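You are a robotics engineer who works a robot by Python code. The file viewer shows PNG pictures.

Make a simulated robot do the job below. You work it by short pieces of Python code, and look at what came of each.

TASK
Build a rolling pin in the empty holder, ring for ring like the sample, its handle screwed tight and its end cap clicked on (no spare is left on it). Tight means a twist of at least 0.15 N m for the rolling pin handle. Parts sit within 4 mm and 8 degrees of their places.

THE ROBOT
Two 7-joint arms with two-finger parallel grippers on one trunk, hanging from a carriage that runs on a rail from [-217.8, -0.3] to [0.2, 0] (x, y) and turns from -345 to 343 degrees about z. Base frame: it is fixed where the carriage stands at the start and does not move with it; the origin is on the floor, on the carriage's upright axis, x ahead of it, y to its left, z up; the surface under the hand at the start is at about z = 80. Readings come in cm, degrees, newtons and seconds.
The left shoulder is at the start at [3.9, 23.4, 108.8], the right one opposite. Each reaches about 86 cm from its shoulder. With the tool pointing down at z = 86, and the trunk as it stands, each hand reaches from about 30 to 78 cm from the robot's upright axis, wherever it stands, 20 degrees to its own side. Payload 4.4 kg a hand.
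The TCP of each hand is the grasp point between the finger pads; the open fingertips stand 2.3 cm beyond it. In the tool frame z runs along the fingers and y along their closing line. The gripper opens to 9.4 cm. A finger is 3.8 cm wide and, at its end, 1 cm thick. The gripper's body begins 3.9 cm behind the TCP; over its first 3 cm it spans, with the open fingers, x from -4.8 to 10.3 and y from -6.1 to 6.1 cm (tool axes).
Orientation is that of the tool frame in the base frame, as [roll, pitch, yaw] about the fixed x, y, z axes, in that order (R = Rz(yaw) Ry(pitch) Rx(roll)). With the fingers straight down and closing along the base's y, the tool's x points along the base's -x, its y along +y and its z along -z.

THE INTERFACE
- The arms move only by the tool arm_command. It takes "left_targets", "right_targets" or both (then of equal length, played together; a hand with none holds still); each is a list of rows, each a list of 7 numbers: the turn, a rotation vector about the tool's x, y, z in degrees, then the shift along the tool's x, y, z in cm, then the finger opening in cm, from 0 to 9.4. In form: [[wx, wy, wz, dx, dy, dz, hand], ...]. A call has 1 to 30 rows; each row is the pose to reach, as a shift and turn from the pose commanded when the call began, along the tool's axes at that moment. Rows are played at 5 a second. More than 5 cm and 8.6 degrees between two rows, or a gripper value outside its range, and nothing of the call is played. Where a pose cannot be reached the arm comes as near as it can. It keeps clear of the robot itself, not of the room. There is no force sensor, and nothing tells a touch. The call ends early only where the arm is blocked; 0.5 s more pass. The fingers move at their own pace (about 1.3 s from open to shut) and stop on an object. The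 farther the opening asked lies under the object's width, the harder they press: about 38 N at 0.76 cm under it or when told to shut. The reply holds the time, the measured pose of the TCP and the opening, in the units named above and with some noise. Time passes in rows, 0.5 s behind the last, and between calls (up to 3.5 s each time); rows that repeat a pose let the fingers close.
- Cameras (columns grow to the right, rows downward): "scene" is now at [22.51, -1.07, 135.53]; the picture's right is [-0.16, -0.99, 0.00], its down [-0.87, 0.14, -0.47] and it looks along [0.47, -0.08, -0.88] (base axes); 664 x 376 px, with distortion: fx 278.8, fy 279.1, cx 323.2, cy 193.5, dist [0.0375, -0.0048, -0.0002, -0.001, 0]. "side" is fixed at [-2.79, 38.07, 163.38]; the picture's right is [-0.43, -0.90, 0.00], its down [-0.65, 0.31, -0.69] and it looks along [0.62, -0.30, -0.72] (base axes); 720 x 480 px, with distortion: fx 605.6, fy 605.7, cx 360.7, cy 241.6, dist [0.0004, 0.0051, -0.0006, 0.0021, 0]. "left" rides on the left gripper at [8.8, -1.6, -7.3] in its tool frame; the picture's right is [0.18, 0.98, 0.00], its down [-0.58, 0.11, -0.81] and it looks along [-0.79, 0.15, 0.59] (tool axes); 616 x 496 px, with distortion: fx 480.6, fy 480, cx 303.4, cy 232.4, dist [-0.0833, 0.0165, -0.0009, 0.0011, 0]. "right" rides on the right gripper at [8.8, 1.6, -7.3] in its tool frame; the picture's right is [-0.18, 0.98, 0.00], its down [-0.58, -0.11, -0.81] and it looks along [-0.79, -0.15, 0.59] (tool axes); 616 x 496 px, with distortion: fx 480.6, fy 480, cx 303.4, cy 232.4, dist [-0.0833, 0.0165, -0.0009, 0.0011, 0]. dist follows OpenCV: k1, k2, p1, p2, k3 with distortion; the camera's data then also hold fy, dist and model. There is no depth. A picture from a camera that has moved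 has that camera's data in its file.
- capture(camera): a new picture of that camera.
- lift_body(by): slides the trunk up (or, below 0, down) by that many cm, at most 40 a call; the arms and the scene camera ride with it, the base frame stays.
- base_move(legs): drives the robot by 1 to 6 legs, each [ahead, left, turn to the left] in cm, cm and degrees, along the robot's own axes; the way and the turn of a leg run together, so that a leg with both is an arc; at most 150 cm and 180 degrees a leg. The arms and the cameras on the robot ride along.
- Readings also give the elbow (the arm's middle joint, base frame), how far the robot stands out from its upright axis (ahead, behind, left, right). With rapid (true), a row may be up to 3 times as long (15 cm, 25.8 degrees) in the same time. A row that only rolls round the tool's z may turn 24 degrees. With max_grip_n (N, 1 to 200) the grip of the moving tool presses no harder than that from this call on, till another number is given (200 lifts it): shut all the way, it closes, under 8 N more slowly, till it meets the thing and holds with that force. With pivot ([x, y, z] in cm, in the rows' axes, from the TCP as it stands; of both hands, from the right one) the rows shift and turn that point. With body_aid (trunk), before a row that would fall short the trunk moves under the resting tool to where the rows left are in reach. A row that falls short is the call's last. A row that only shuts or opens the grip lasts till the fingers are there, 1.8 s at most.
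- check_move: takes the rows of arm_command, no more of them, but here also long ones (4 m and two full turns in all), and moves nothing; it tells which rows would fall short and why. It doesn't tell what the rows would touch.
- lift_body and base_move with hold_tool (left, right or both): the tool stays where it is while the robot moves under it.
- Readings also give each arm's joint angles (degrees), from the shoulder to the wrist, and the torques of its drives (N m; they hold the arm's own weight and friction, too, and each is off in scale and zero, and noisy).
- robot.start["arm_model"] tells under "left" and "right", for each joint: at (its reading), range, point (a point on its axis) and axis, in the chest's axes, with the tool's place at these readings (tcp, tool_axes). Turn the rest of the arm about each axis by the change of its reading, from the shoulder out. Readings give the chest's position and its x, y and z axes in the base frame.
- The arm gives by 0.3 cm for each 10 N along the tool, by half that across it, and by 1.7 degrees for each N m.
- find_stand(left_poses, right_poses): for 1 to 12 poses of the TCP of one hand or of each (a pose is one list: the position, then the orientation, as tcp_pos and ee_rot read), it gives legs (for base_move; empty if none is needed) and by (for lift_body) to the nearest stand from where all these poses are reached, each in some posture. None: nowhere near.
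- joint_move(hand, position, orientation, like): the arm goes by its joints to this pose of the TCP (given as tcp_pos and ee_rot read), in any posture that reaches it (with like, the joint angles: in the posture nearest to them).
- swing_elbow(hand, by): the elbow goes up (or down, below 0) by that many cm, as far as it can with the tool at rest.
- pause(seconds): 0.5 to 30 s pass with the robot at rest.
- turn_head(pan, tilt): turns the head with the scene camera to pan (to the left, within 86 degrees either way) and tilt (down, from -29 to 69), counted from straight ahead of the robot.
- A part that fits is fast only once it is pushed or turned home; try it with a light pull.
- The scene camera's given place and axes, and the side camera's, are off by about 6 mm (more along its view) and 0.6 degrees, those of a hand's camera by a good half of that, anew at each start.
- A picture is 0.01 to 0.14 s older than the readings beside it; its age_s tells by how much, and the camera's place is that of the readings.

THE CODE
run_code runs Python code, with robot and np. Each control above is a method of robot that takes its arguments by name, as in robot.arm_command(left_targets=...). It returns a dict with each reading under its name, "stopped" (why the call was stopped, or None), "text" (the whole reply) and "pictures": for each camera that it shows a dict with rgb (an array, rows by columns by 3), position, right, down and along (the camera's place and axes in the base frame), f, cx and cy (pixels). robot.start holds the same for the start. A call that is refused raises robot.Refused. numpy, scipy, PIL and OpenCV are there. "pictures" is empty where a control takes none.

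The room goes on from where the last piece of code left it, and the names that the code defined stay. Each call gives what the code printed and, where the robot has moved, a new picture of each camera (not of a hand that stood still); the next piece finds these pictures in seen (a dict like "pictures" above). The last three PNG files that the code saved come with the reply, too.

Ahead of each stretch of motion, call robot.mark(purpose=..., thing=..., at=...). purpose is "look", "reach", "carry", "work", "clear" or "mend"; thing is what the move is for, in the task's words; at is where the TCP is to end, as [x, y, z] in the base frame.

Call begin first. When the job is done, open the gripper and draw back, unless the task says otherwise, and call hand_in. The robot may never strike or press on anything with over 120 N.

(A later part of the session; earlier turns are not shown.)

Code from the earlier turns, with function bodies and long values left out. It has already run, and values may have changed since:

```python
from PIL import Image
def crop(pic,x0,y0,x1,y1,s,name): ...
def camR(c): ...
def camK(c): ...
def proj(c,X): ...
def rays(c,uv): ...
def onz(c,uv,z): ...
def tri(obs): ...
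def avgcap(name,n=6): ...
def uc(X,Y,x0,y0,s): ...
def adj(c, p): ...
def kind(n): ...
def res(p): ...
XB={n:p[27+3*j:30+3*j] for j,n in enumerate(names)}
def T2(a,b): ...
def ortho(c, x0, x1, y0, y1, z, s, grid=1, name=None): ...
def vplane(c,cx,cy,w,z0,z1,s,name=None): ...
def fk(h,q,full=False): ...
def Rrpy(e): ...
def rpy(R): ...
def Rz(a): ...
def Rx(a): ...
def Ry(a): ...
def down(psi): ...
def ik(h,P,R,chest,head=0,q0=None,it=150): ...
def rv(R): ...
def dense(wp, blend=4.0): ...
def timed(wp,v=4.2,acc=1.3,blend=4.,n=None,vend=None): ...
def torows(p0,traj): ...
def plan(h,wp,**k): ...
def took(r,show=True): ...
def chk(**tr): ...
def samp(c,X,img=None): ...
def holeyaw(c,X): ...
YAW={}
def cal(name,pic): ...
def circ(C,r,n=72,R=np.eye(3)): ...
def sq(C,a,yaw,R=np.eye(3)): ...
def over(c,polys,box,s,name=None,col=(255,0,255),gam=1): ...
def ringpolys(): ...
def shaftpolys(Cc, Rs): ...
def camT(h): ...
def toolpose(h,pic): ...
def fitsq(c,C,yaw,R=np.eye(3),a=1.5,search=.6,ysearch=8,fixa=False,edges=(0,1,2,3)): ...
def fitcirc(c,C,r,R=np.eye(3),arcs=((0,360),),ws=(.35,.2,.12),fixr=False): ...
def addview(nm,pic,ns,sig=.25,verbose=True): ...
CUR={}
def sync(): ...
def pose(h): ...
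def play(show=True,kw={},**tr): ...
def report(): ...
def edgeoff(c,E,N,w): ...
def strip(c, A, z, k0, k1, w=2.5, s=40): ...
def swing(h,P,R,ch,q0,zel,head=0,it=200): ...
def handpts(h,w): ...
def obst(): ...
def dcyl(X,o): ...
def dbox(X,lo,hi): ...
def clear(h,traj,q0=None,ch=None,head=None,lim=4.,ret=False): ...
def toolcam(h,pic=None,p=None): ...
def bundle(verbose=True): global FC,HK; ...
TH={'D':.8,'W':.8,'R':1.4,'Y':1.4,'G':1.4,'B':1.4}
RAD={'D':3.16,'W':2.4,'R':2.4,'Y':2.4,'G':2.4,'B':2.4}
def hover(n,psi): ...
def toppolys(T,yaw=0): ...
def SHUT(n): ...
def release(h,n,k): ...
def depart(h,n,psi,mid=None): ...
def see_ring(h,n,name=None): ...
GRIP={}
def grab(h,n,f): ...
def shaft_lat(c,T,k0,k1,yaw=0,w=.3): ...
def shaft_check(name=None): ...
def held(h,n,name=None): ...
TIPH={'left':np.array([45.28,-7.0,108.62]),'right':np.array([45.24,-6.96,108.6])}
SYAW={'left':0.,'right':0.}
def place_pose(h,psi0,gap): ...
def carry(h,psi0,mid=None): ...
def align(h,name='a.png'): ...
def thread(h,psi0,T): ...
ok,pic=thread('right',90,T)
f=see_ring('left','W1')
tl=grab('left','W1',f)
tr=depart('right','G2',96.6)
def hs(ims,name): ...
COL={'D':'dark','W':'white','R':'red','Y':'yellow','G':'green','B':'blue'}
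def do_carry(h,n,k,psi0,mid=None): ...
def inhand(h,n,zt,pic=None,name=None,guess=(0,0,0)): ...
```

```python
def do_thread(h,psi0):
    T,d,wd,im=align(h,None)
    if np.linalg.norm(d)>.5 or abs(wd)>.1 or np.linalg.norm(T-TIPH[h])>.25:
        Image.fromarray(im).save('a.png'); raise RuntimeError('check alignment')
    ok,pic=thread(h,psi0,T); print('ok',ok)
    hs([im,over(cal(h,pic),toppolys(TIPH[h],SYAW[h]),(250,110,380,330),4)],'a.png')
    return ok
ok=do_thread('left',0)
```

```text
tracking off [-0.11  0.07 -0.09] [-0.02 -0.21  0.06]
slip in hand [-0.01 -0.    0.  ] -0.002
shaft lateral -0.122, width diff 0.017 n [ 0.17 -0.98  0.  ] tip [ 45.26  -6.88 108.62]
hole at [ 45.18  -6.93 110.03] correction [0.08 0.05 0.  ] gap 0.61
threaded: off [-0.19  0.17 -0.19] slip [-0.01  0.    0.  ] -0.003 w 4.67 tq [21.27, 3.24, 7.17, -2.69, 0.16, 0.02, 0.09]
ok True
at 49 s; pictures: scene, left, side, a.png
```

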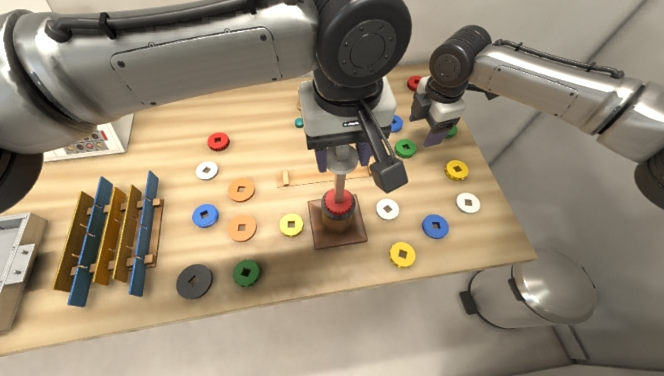

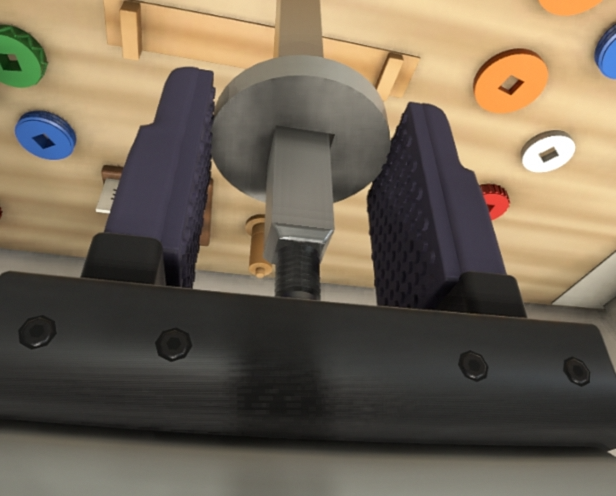

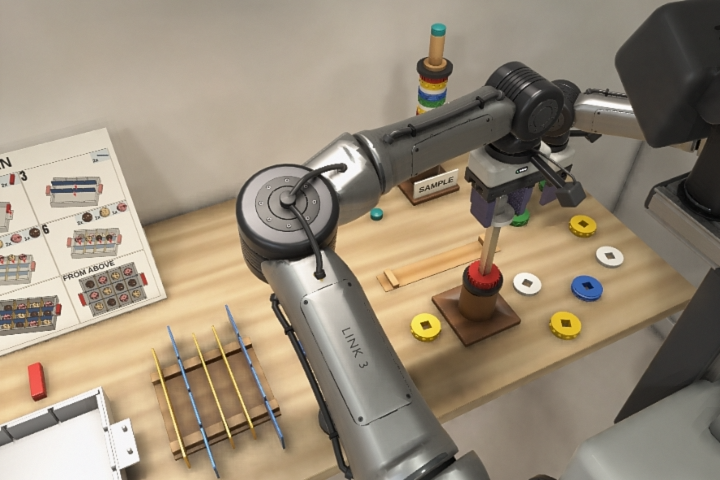

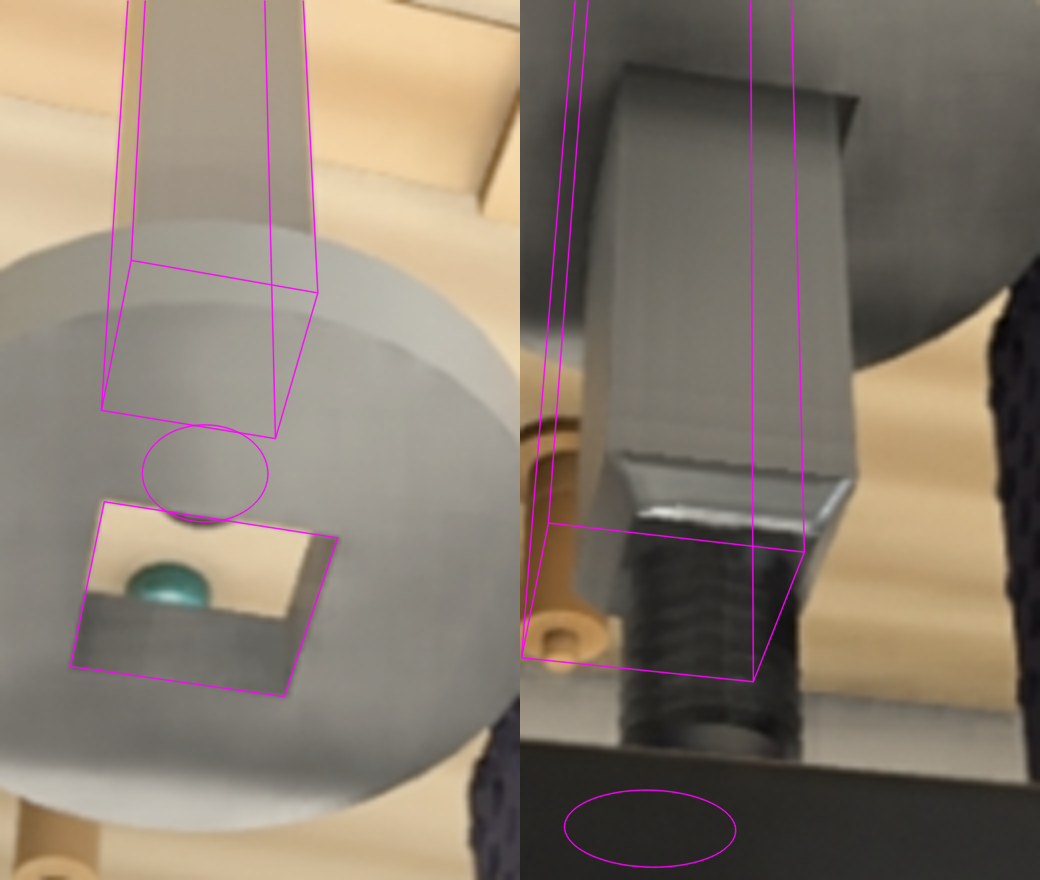

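```python
TIPH['left']=np.array([45.25,-6.92,108.62])
release('left','W1',3)
tl=depart('left','Y1',-97.8,mid=[45,6.5,112]); clear('left',tl)
robot.mark(purpose='reach',thing='yellow ring (ring 4)',at=np.r_[XB['Y1'][:2],82.6].tolist())
r=play(left=tl)
```

```text
left 20 rows; near: {('fing', 'shaft'): (1.4, 5), ('body', 'shaft'): (2.1, 0)} | ik err 0.0 margin 9 end q [ 82.  27. -88. 109.  83. -91. -16.] el [ 38.47  37.31 104.15]
t 54.5 stopped None
left [46.15, 5.39, 88.03] [179.8, 0.0, 82.3] w 6.47 q [87.2, 26.2, -93.6, 108.5, 85.9, -86.3, -15.2] el [38.71, 36.99, 106.58] tq [21.03, 0.47, 6.58, 0.02, -0.06, 0.0, 0.13]
right [61.39, -29.83, 88.28] [-179.7, -0.3, -83.2] w 6.52 q [90.8, 42.8, -98.1, 79.5, 91.6, -82.5, -60.2] el [33.58, -46.59, 108.54] tq [19.24, 0.2, 8.79, -0.85, 0.18, 0.01, 0.1]
at 55 s; pictures: scene, left, side
```

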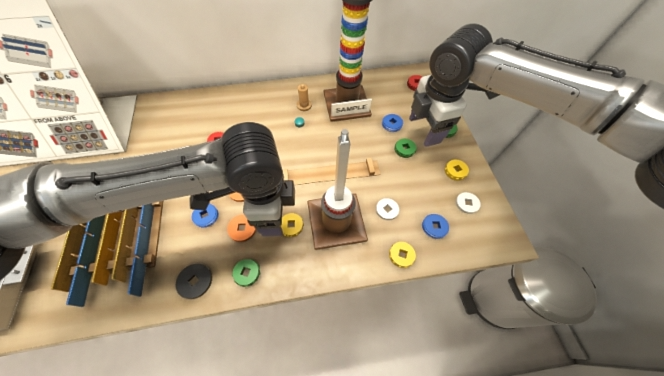

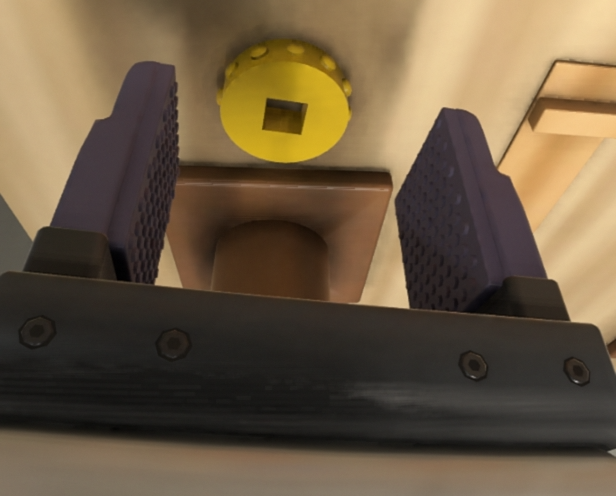

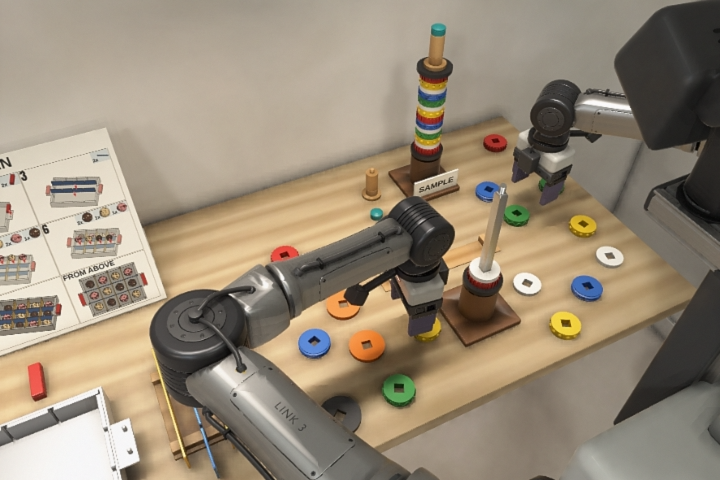

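```python
f=see_ring('left','Y1')
tl=grab('left','Y1',f); clear('left',tl)
r=play(left=tl)
```

```text
ring Y1 [45.82  2.7  81.43] moved [0.12 0.16] yaw -7.2 a 1.528 rms 0.004
left 8 rows; near: {('fing', 'table'): (0.3, 7), ('body', 'shaft'): (3.9, 7), ('body', 'stack'): (1.7, 4), ('wrist', 'shaft'): (2.5, 7), ('wrist', 'stack'): (3.6, 5), ('fore', 'shaft'): (3.9, 7)} | ik err 0.0 margin 29 end q [ 82.  22. -97. 105.  81. -83. -13.] el [ 39.56  34.45 103.46]
t 57.6 stopped None
left [45.66, 2.51, 82.62] [180.0, 0.3, 82.8] w 5.01 q [81.9, 21.8, -96.3, 105.0, 80.3, -82.8, -13.0] el [39.3, 34.16, 103.26] tq [21.81, 0.62, 6.64, 0.82, -0.01, -0.03, 0.17]
right [61.39, -29.83, 88.28] [-179.7, -0.3, -83.2] w 6.52 q [90.8, 42.8, -98.1, 79.5, 91.6, -82.5, -60.2] el [33.58, -46.59, 108.54] tq [19.43, 0.57, 8.83, -0.74, 0.19, -0.02, 0.1]
at 58 s; pictures: scene, left, side
```

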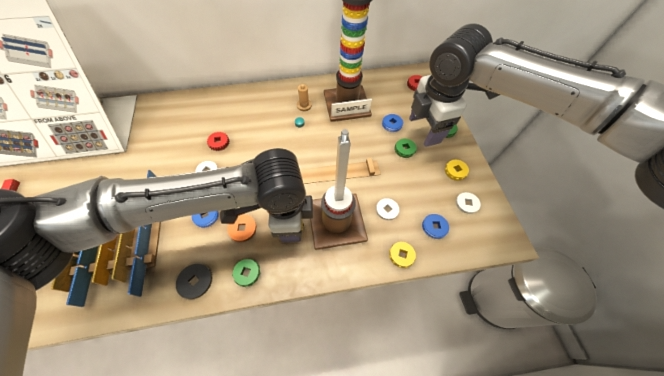

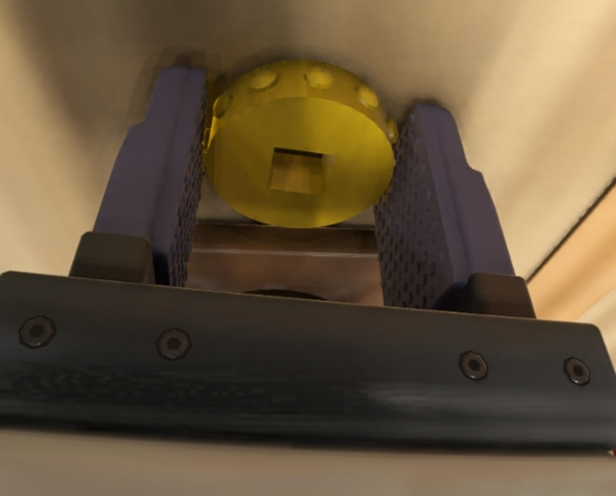

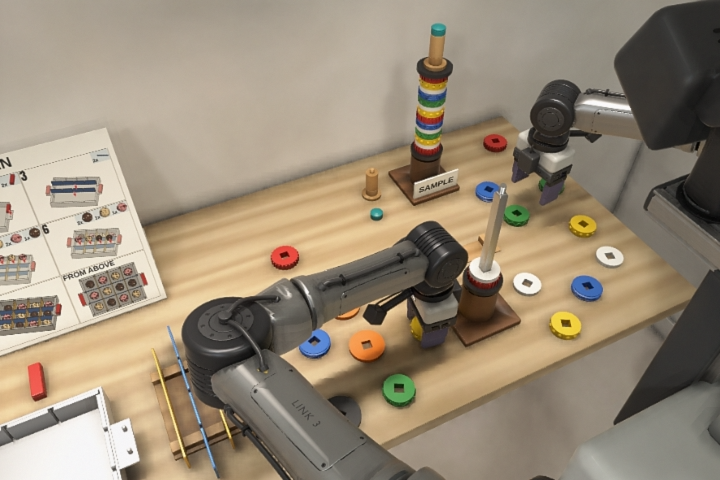

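```python
do_carry('left','Y1',4,-90,mid=[45.7,4.0,113.5])
```

```text
shaft offsets scene, side [(np.float64(0.01), np.float64(0.01)), (np.float64(0.03), np.float64(0.03))]
in hand Y1 [-0.08  0.03  1.27] yaw -2.3 a 1.525 rms 0.015 | circle [-0.1   0.02  1.27] r 2.440 rms 0.014
left 14 rows; near: {('fing', 'shaft'): (1.7, 13), ('fing', 'table'): (1.3, 0), ('body', 'shaft'): (3.9, 1), ('body', 'stack'): (1.7, 0), ('wrist', 'shaft'): (2.6, 1)} | ik err 0.0 margin 11 end q [ 108.    6.  -80.   88.  108. -102.   -7.] el [ 39.52  24.47 120.7 ]
t 60.9 stopped None
left [45.23, -7.07, 112.03] [180.0, -0.2, 87.8] w 5.01 q [110.2, 6.1, -84.0, 87.6, 110.0, -98.8, -8.2] el [39.06, 24.43, 122.41] tq [21.12, 4.41, 5.91, -3.24, 0.08, 0.03, 0.1]
right [61.39, -29.83, 88.28] [-179.7, -0.3, -83.2] w 6.52 q [90.4, 42.7, -98.2, 79.4, 91.4, -82.1, -60.2] el [33.75, -46.62, 109.08] tq [19.81, 1.0, 9.0, -0.79, 0.18, -0.01, 0.12]
at 61 s; pictures: scene, left, side, a.png
```

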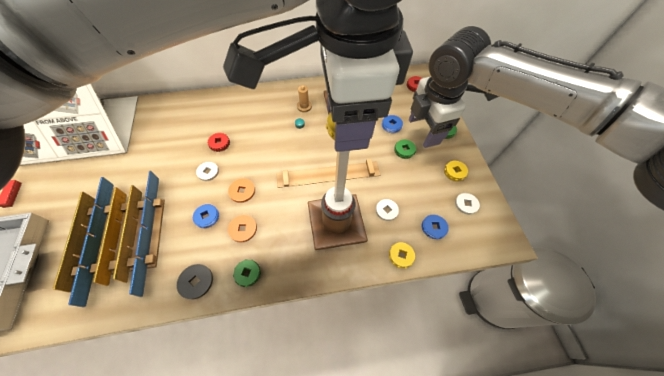

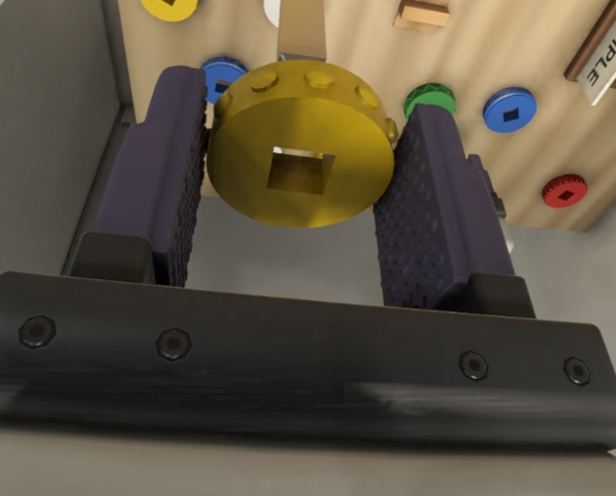

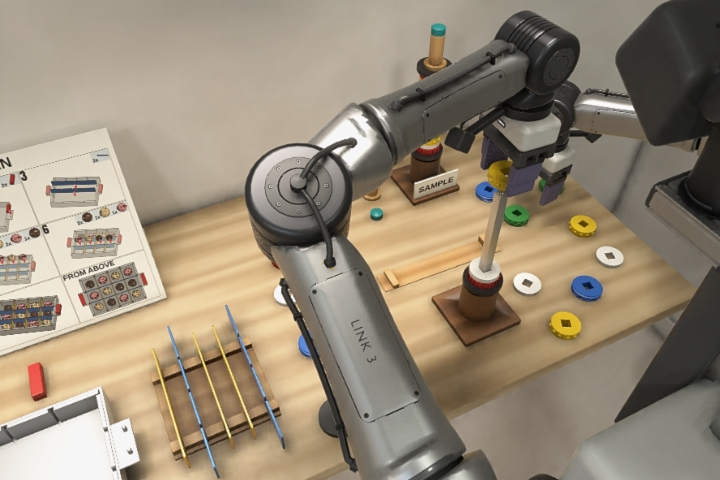

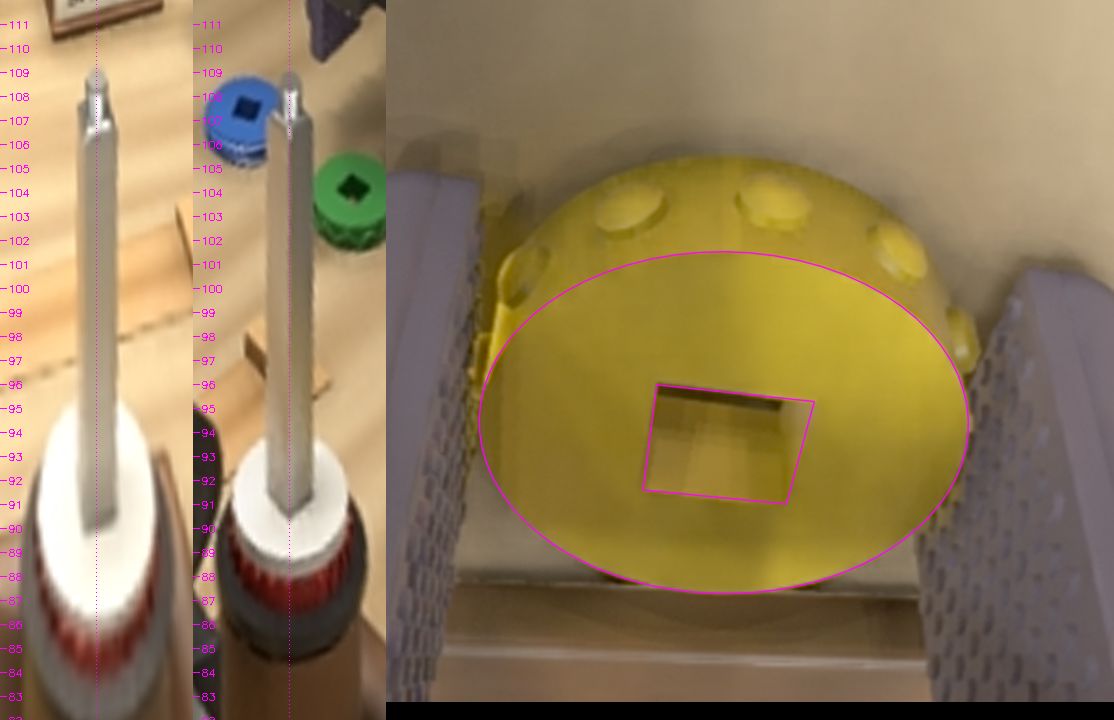

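```python
RTRUE={'D':3.2,'W':2.4,'R':2.4,'Y':2.4,'G':2.4,'B':2.4}
def held(h,n,name=None,zt=None):
    pic=avgcap(h,3); P,R=toolpose(h,pic)
    if zt is None: CUR[h]=(P,R); zt=P[2]-80.0-TH[n[0]]-.02
    f,g,im=inhand(h,n,zt,pic,name)
    cz=toolcam(h)['position'][2]; z2=cz+(zt-cz)*RTRUE[n[0]]/g['r']; z2=zt+np.clip(.75*(z2-zt),-.15,.15)
    f,g,im=inhand(h,n,z2,pic,name)
    GRIP[h]=dict(n=n,C=(f['C']+g['C'])/2,yaw=f['yaw'],g=g,f=f)
    return im
im=held('left','Y1','b.png',zt=1.22)
ok=do_thread('left',-90)
```

```text
in hand Y1 [-0.21 -0.    1.22] yaw -0.0 a 1.525 rms 0.003 | circle [-0.03  0.01  1.22] r 2.415 rms 0.008
in hand Y1 [-0.17 -0.    1.18] yaw -0.1 a 1.525 rms 0.003 | circle [0.01 0.01 1.18] r 2.404 rms 0.008
tracking off [ 0.08 -0.25  0.02] [0.27 0.04 0.16]
slip in hand [-0.  0.  0.] 0.001
shaft lateral 0.005, width diff 0.048 n [-0.99 -0.13  0.  ] tip [ 45.25  -6.92 108.62]
hole at [ 45.3   -7.17 110.84] correction [-0.06  0.25  0.  ] gap 0.82
threaded: off [-0.03  0.12 -0.12] slip [-0. -0.  0.] -0.002 w 5.01 tq [21.86, 2.46, 6.29, -2.47, 0.03, -0.02, 0.17]
ok True
at 64 s; pictures: scene, left, side, b.png, a.png
```

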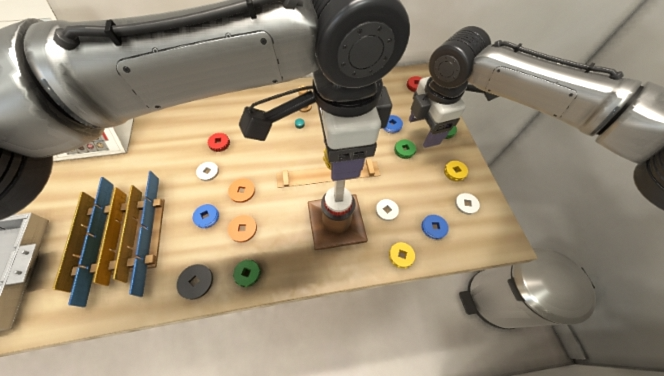

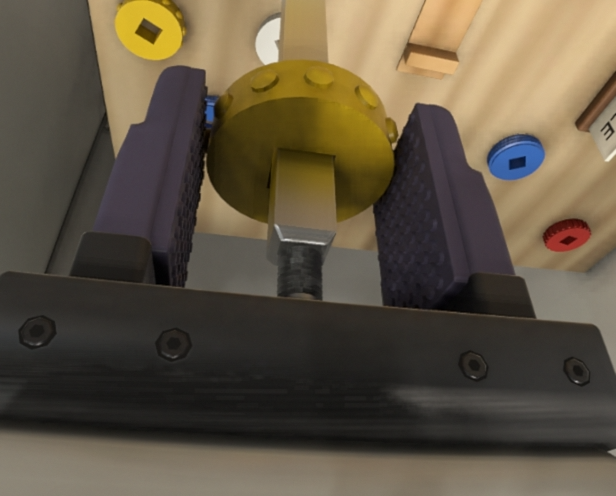

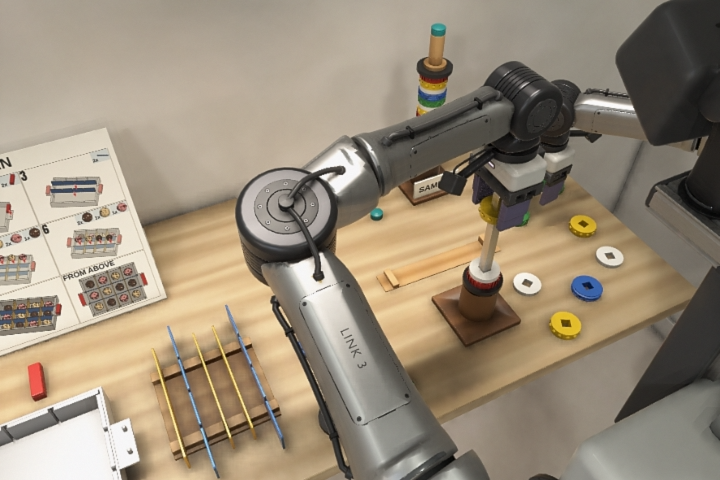

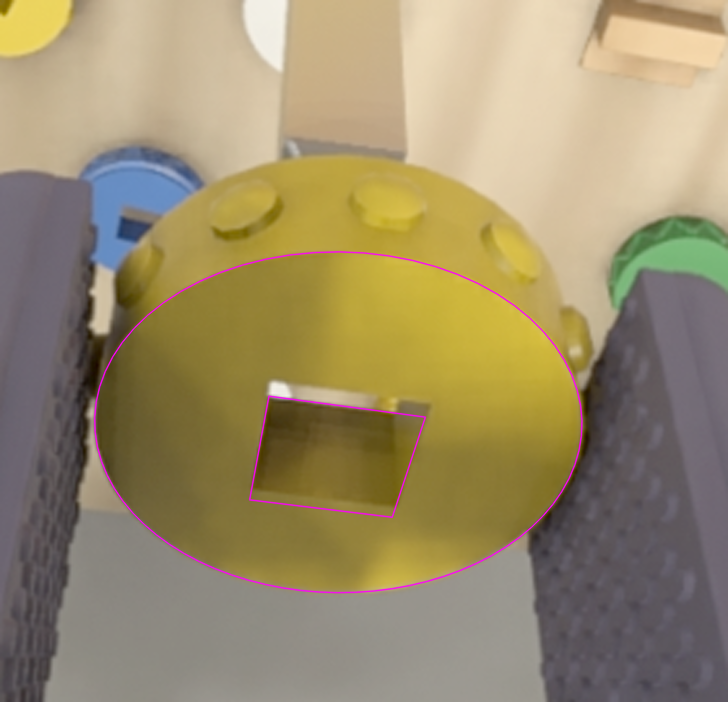

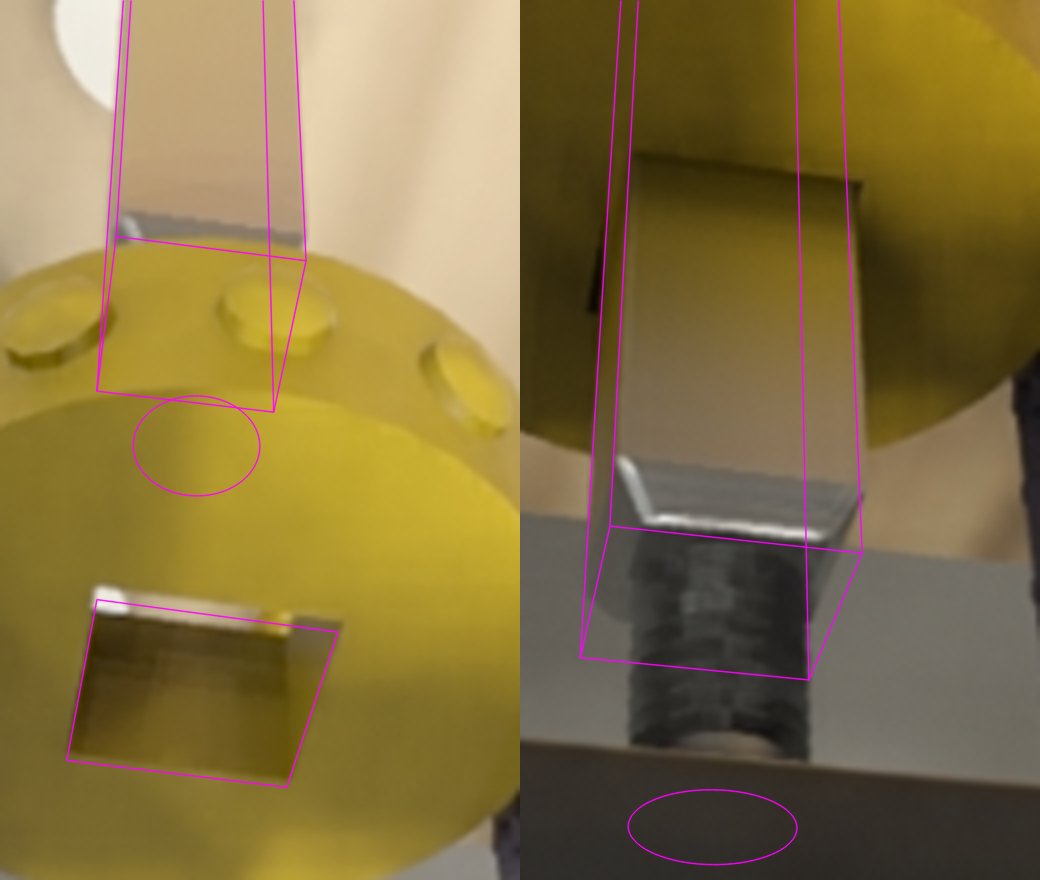

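```python
def inhand(h,n,zt,pic=None,name=None,guess=(0,0,0)):
    pic=avgcap(h,3) if pic is None else pic; tc=toolcam(h,pic)
    f=fitsq(tc,[0,0,zt],0,search=.4,a=1.52)
    g=fitcirc(tc,f['C'],RTRUE[n[0]],arcs=((-50,50),(130,230)),ws=(.2,.1,.08))
    f=fitsq(tc,g['C'],f['yaw'],search=.0,ysearch=0,a=1.525,fixa=True,edges=(0,3) if h=='left' else (0,1))
    print('in hand',n,f['C'],'yaw %.1f a %.3f rms %.3f'%(f['yaw'],f['a'],f['rms']),'| circle',g['C'],'r %.3f rms %.3f'%(g['r'],g['rms']))
    im=over(tc,[sq(f['C'],f['a'],f['yaw']),circ(g['C'],g['r'])],(170,0,450,270),2.6,name,gam=.6)
    return f,g,im
def swap(h,n,k,nxt,psi,n2,mid=None):
    # h lets ring n go and leaves for ring nxt; the other hand grips n2
    o='left' if h=='right' else 'right'
    release(h,n,k)
    f=see_ring(o,n2); t2=grab(o,n2,f); t1=depart(h,nxt,psi,mid)
    clear(h,t1);clear(o,t2)
    robot.mark(purpose='reach',thing='%s ring (ring %d); %s hand on to the %s ring'%(COL[n2[0]],k+1,h,COL[nxt[0]]),at=t2[-1][0].tolist())
    play(**{h:t1,o:t2})
swap('left','Y1',4,'B1',-69.3,'G2')
```

```text
ring G2 [ 60.94 -26.95  81.43] moved [-0.15 -0.12] yaw 6.3 a 1.527 rms 0.006
left 15 rows; near: {('fing', 'shaft'): (2.2, 0), ('fing', 'rack'): (2.9, 14), ('body', 'shaft'): (2.1, 0)} | ik err 0.0 margin 15 end q [ 89.  49. -96. 108.  87. -83.  -9.] el [ 30.96  49.55 108.12]
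right 9 rows; near: {('fing', 'table'): (0.3, 8)} | ik err 0.0 margin 33 end q [  86.   40. -100.   79.   89.  -77.  -56.] el [ 34.62 -44.91 106.08]
t 67.9 stopped None
left [49.61, 23.12, 88.11] [-179.8, 0.2, 110.6] w 6.55 q [89.6, 48.8, -96.7, 108.5, 87.6, -83.2, -9.6] el [31.09, 49.61, 108.12] tq [20.05, 1.79, 6.67, -1.5, -0.01, -0.11, 0.04]
right [61.1, -26.86, 82.4] [179.8, -0.2, -83.7] w 5.03 q [85.1, 39.1, -98.7, 78.2, 88.7, -77.9, -56.8] el [35.06, -44.68, 105.82] tq [19.96, 2.24, 8.58, -0.51, 0.13, 0.0, 0.12]
at 68 s; pictures: scene, right, left, side
```

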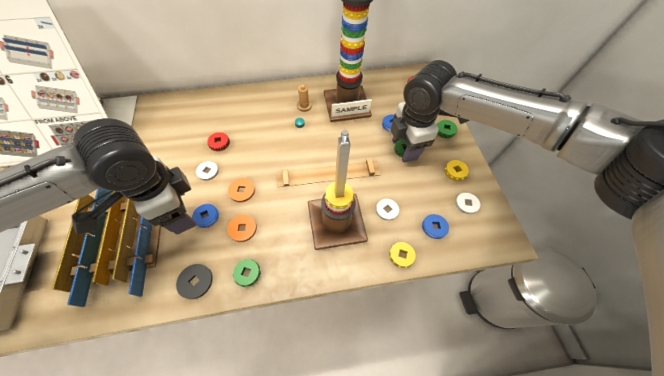

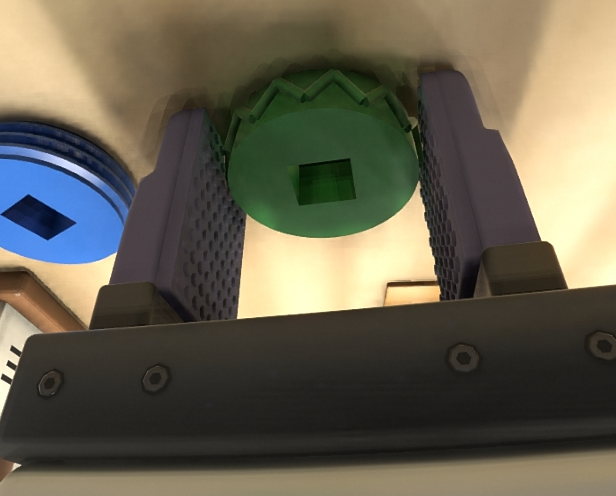

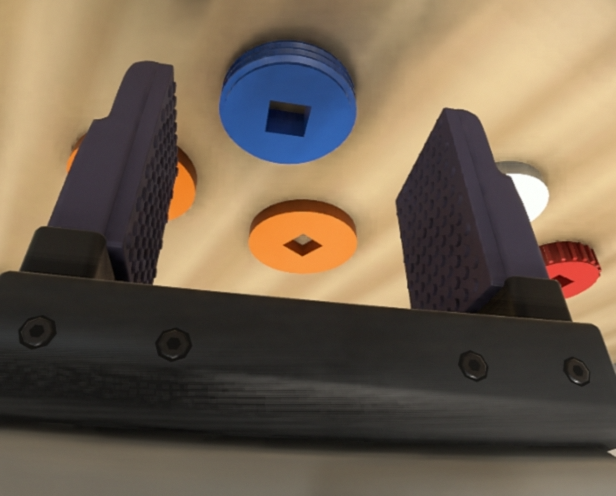

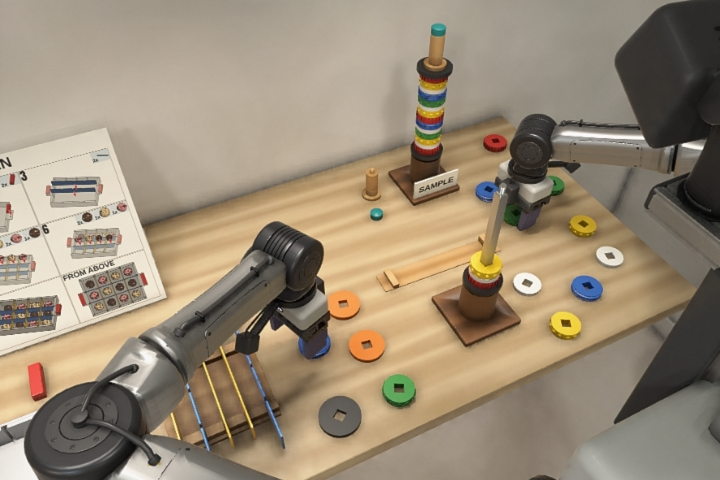

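```python
do_carry('right','G2',5,90)
```

```text
shaft offsets scene, side [(np.float64(0.01), np.float64(0.0)), (np.float64(0.03), np.float64(0.07))]
in hand G2 [-0.01  0.01  1.  ] yaw 0.0 a 1.525 rms 0.004 | circle [-0.01 -0.    1.  ] r 2.393 rms 0.014
in hand G2 [-0.03  0.    1.01] yaw -0.0 a 1.525 rms 0.004 | circle [-0.03 -0.01  1.01] r 2.398 rms 0.014
right 15 rows; near: {('fing', 'shaft'): (1.6, 14), ('fing', 'table'): (1.0, 0)} | ik err 0.0 margin 13 end q [112.  27. -87. 103. 113. -98. -12.] el [ 35.92 -37.79 122.11]
t 71.3 stopped None
left [49.66, 23.12, 88.15] [-179.9, 0.2, 110.6] w 6.55 q [89.6, 48.8, -96.7, 108.5, 87.5, -83.2, -9.6] el [31.09, 49.61, 108.12] tq [19.83, 1.72, 6.44, -0.9, -0.01, 0.0, 0.18]
right [45.53, -7.12, 111.87] [179.9, 0.3, -90.1] w 5.03 q [112.2, 27.3, -86.6, 102.9, 112.7, -98.2, -12.0] el [36.11, -37.65, 122.07] tq [16.52, 1.07, 8.51, -3.12, 0.17, -0.02, 0.05]
at 71 s; pictures: scene, right, side, a.png
```

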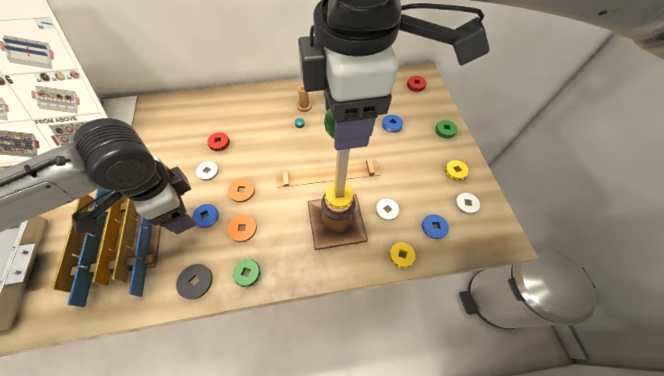

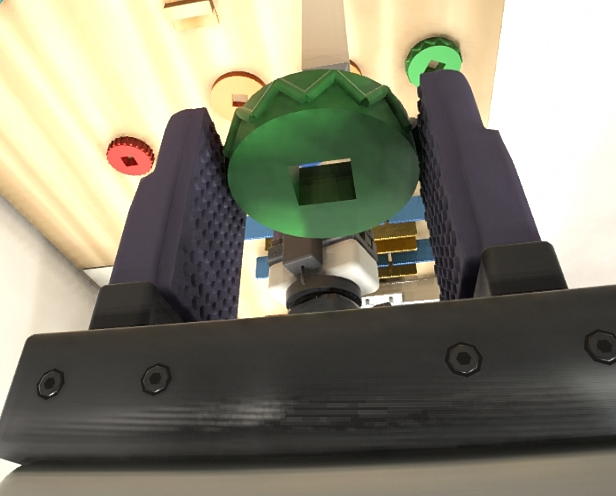

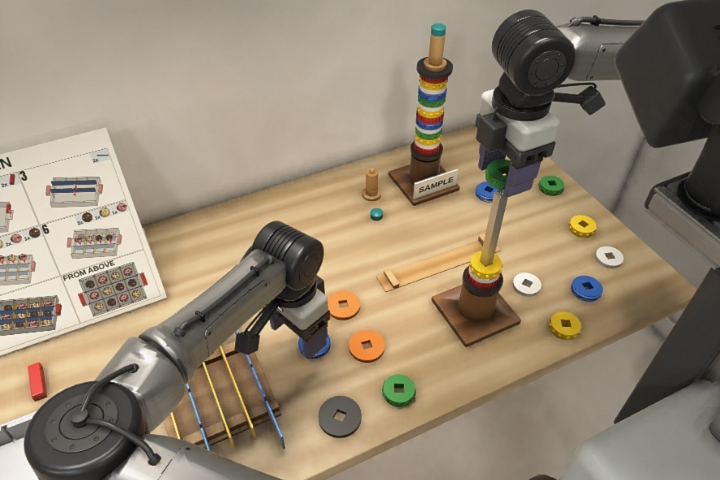

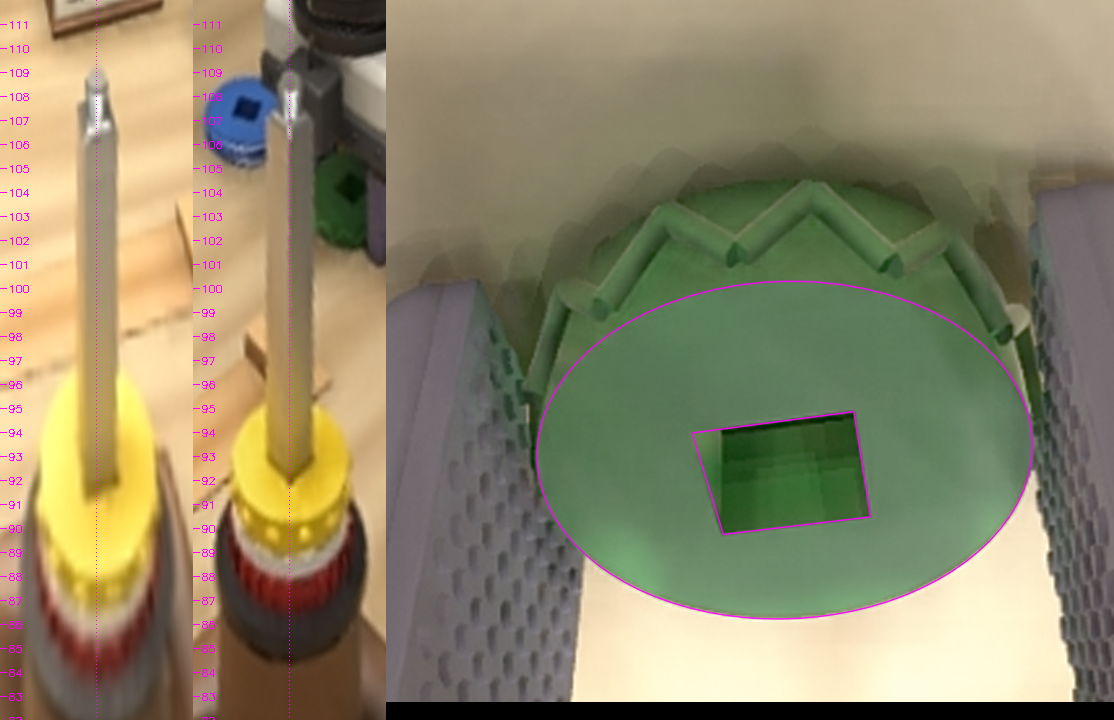

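```python
ok=do_thread('right',90)
```

```text
tracking off [ 0.26 -0.12  0.2 ] [0.26 0.12 0.05]
slip in hand [-0.01  0.    0.  ] 0.007
shaft lateral 0.010, width diff 0.015 n [ 0.99 -0.1   0.  ] tip [ 45.25  -6.96 108.6 ]
hole at [ 45.5   -7.07 110.9 ] correction [-0.25  0.11  0.  ] gap 0.90
threaded: off [-0.15  0.02 -0.11] slip [-0.01 -0.    0.  ] 0.007 w 5.03 tq [17.66, 0.2, 9.16, -2.74, 0.43, -0.08, 0.02]
ok True
at 74 s; pictures: scene, right, side, a.png
```

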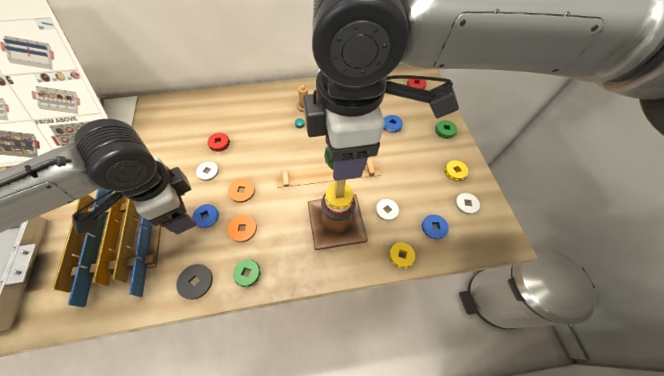

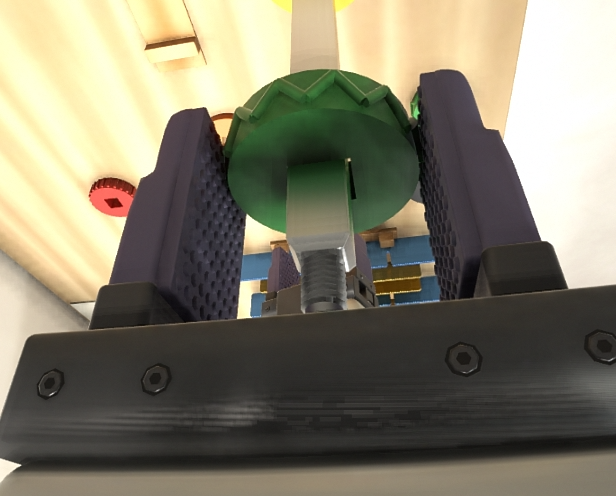

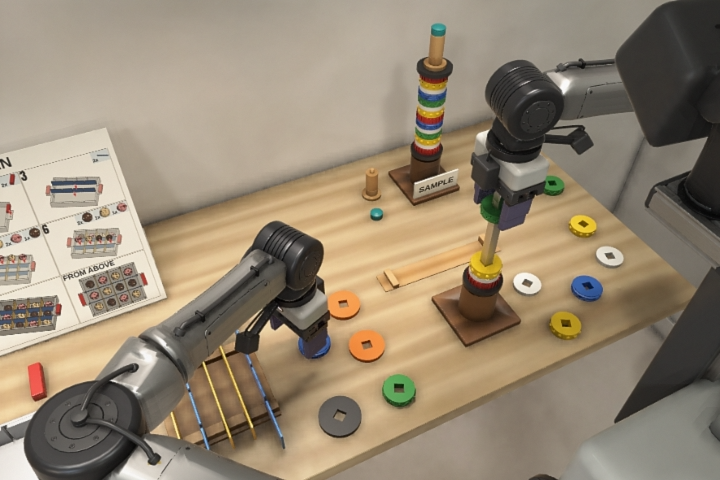

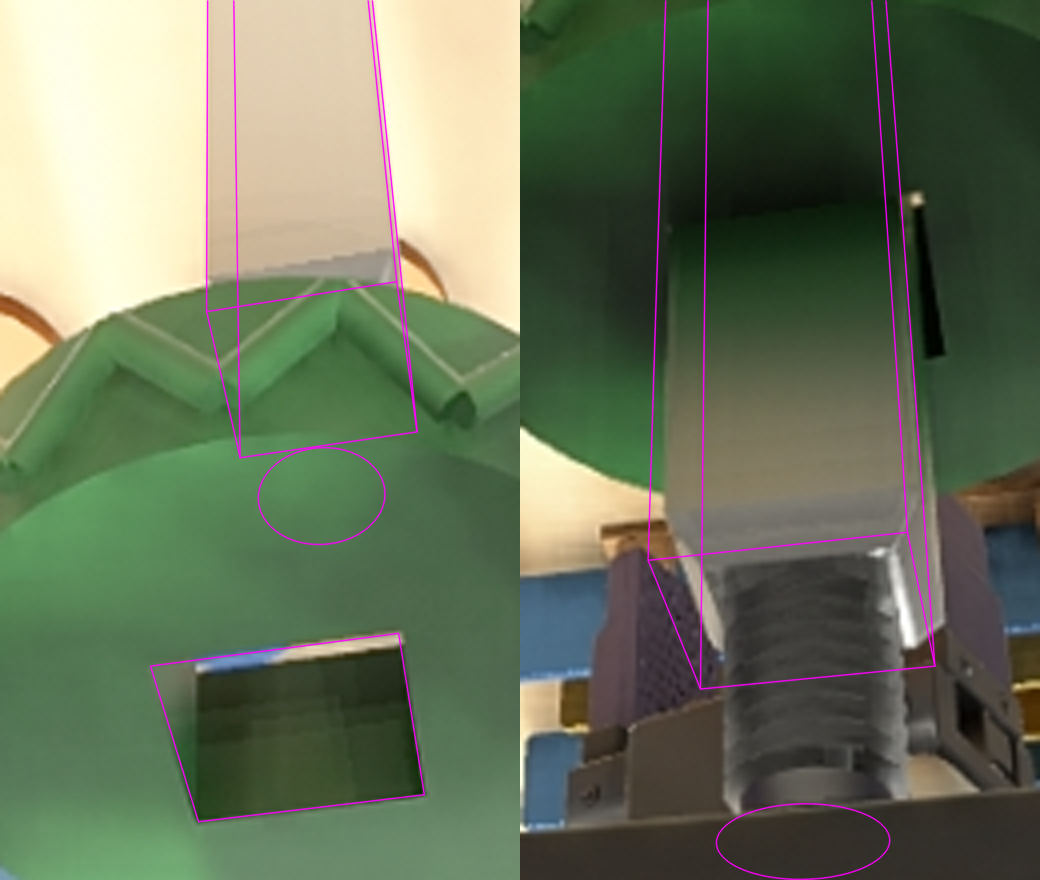

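```python
def again(h,n,k,nxt,psi,mid=None):
    release(h,n,k)
    t=depart(h,nxt,psi,mid); clear(h,t)
    robot.mark(purpose='reach',thing='%s ring (ring %d)'%(COL[nxt[0]],k+1),at=np.r_[XB[nxt][:2],82.5].tolist())
    play(**{h:t})
def do_grab(h,n):
    f=see_ring(h,n); t=grab(h,n,f); clear(h,t); play(**{h:t})
again('right','G2',5,'W3',119,mid=[46.5,-19.5,112])
```

```text
right 13 rows; near: {('fing', 'shaft'): (2.2, 1), ('body', 'shaft'): (2.1, 0)} | ik err 0.0 margin 13 end q [ 88.  48. -95. 113.  86. -84. -53.] el [ 31.33 -49.12 107.71]
t 77.8 stopped None
left [49.66, 23.13, 88.14] [-179.9, 0.2, 110.6] w 6.55 q [89.7, 48.8, -96.6, 108.5, 87.7, -83.4, -9.6] el [30.92, 49.81, 108.24] tq [19.83, 1.36, 6.33, -0.54, -0.05, -0.02, 0.05]
right [47.36, -20.87, 88.2] [179.8, -0.2, -60.9] w 6.24 q [89.1, 47.7, -95.7, 113.5, 86.9, -84.6, -53.1] el [31.41, -49.19, 107.9] tq [15.9, 0.96, 9.05, -0.63, 0.1, 0.01, 0.07]
at 78 s; pictures: scene, right, side
```

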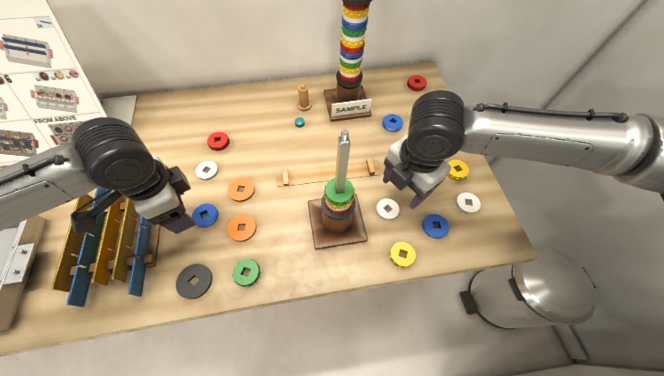

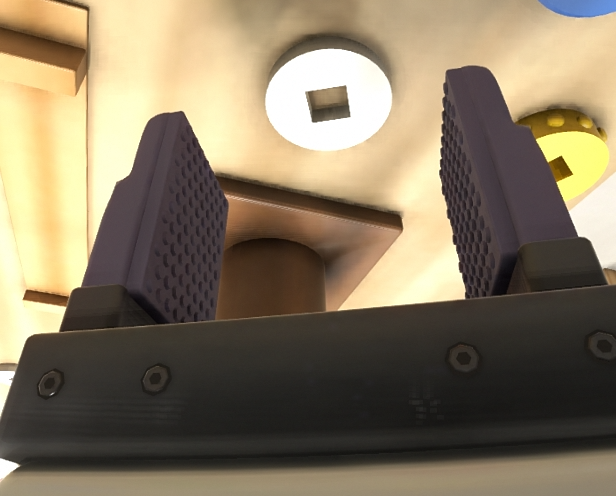

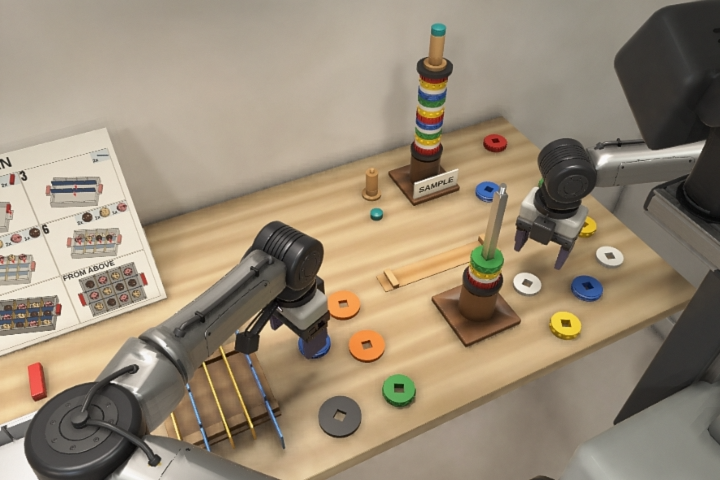

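```python
do_grab('right','W3')
```

```text
ring W3 [ 46.12 -18.41  80.81] moved [ 0.02 -0.08] yaw 29.4 a 1.515 rms 0.008
right 9 rows; near: {('fing', 'table'): (0.2, 8), ('body', 'stack'): (2.5, 8), ('wrist', 'stack'): (3.3, 8)} | ik err 0.0 margin 30 end q [ 84.  45. -99. 114.  80. -80. -49.] el [ 32.43 -47.42 104.96]
t 81.0 stopped None
left [49.66, 23.13, 88.15] [-179.9, 0.2, 110.6] w 6.55 q [89.3, 48.8, -96.9, 108.4, 87.2, -82.9, -9.6] el [30.78, 49.52, 108.38] tq [19.47, 0.84, 6.99, -0.43, 0.0, -0.05, 0.13]
right [46.12, -18.4, 82.27] [-179.9, 0.0, -60.7] w 4.67 q [82.8, 44.5, -98.7, 113.4, 79.7, -79.5, -49.1] el [32.11, -47.84, 104.86] tq [16.13, 2.6, 8.58, 0.65, 0.18, -0.04, 0.12]
at 81 s; pictures: scene, right, side
```

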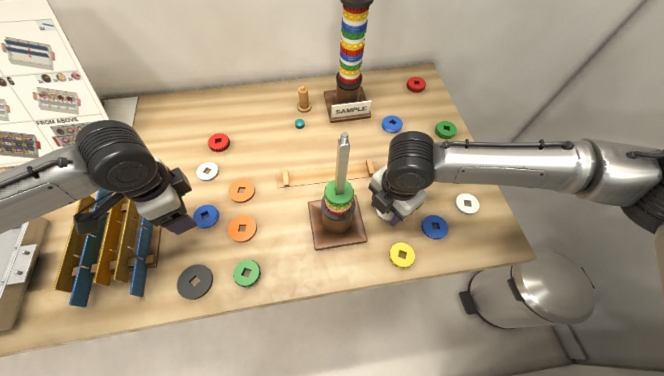

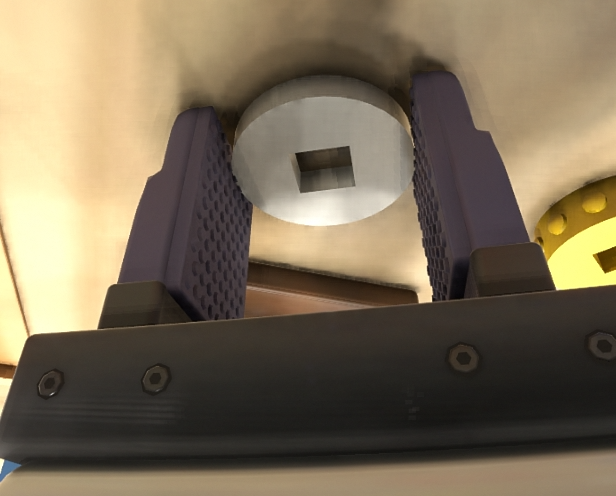

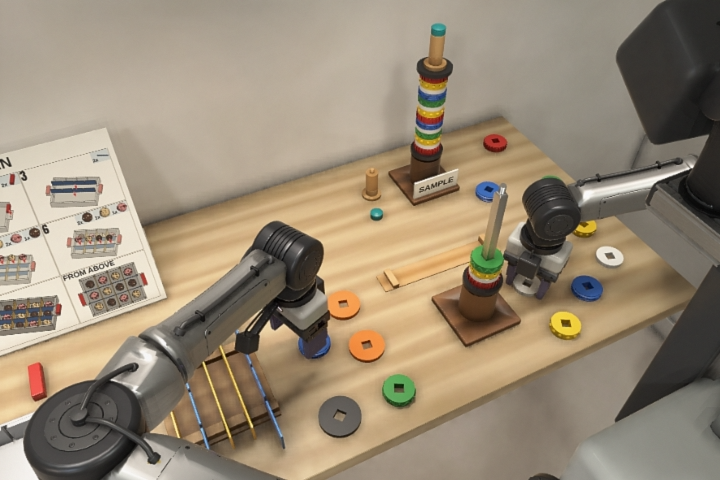

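```python
do_carry('right','W3',6,90)
```

```text
shaft offsets scene, side [(np.float64(-0.01), np.float64(0.02)), (np.float64(0.01), np.float64(0.03))]
in hand W3 [-0.14  0.01  1.56] yaw 0.4 a 1.525 rms 0.003 | circle [-0.15 -0.    1.56] r 2.405 rms 0.006
in hand W3 [-0.13  0.01  1.54] yaw 0.4 a 1.525 rms 0.003 | circle [-0.13 -0.    1.54] r 2.401 rms 0.006
right 14 rows; near: {('fing', 'shaft'): (1.4, 13), ('fing', 'table'): (1.0, 0), ('body', 'stack'): (2.6, 1), ('wrist', 'stack'): (3.8, 0)} | ik err 0.0 margin 12 end q [112.  27. -86. 104. 112. -98. -12.] el [ 35.94 -37.88 122.  ]
t 84.2 stopped None
left [49.66, 23.12, 88.15] [-179.9, 0.2, 110.6] w 6.55 q [90.1, 48.8, -97.4, 108.5, 87.8, -82.9, -9.6] el [30.78, 49.52, 108.38] tq [19.91, 1.41, 7.11, -0.27, 0.1, -0.09, 0.15]
right [45.37, -7.03, 111.6] [-179.9, 0.0, -89.6] w 4.67 q [112.5, 27.3, -87.2, 103.1, 112.6, -97.9, -12.5] el [36.0, -37.75, 122.1] tq [16.72, 0.04, 8.42, -3.33, 0.16, -0.05, 0.04]
at 84 s; pictures: scene, right, side, a.png
```

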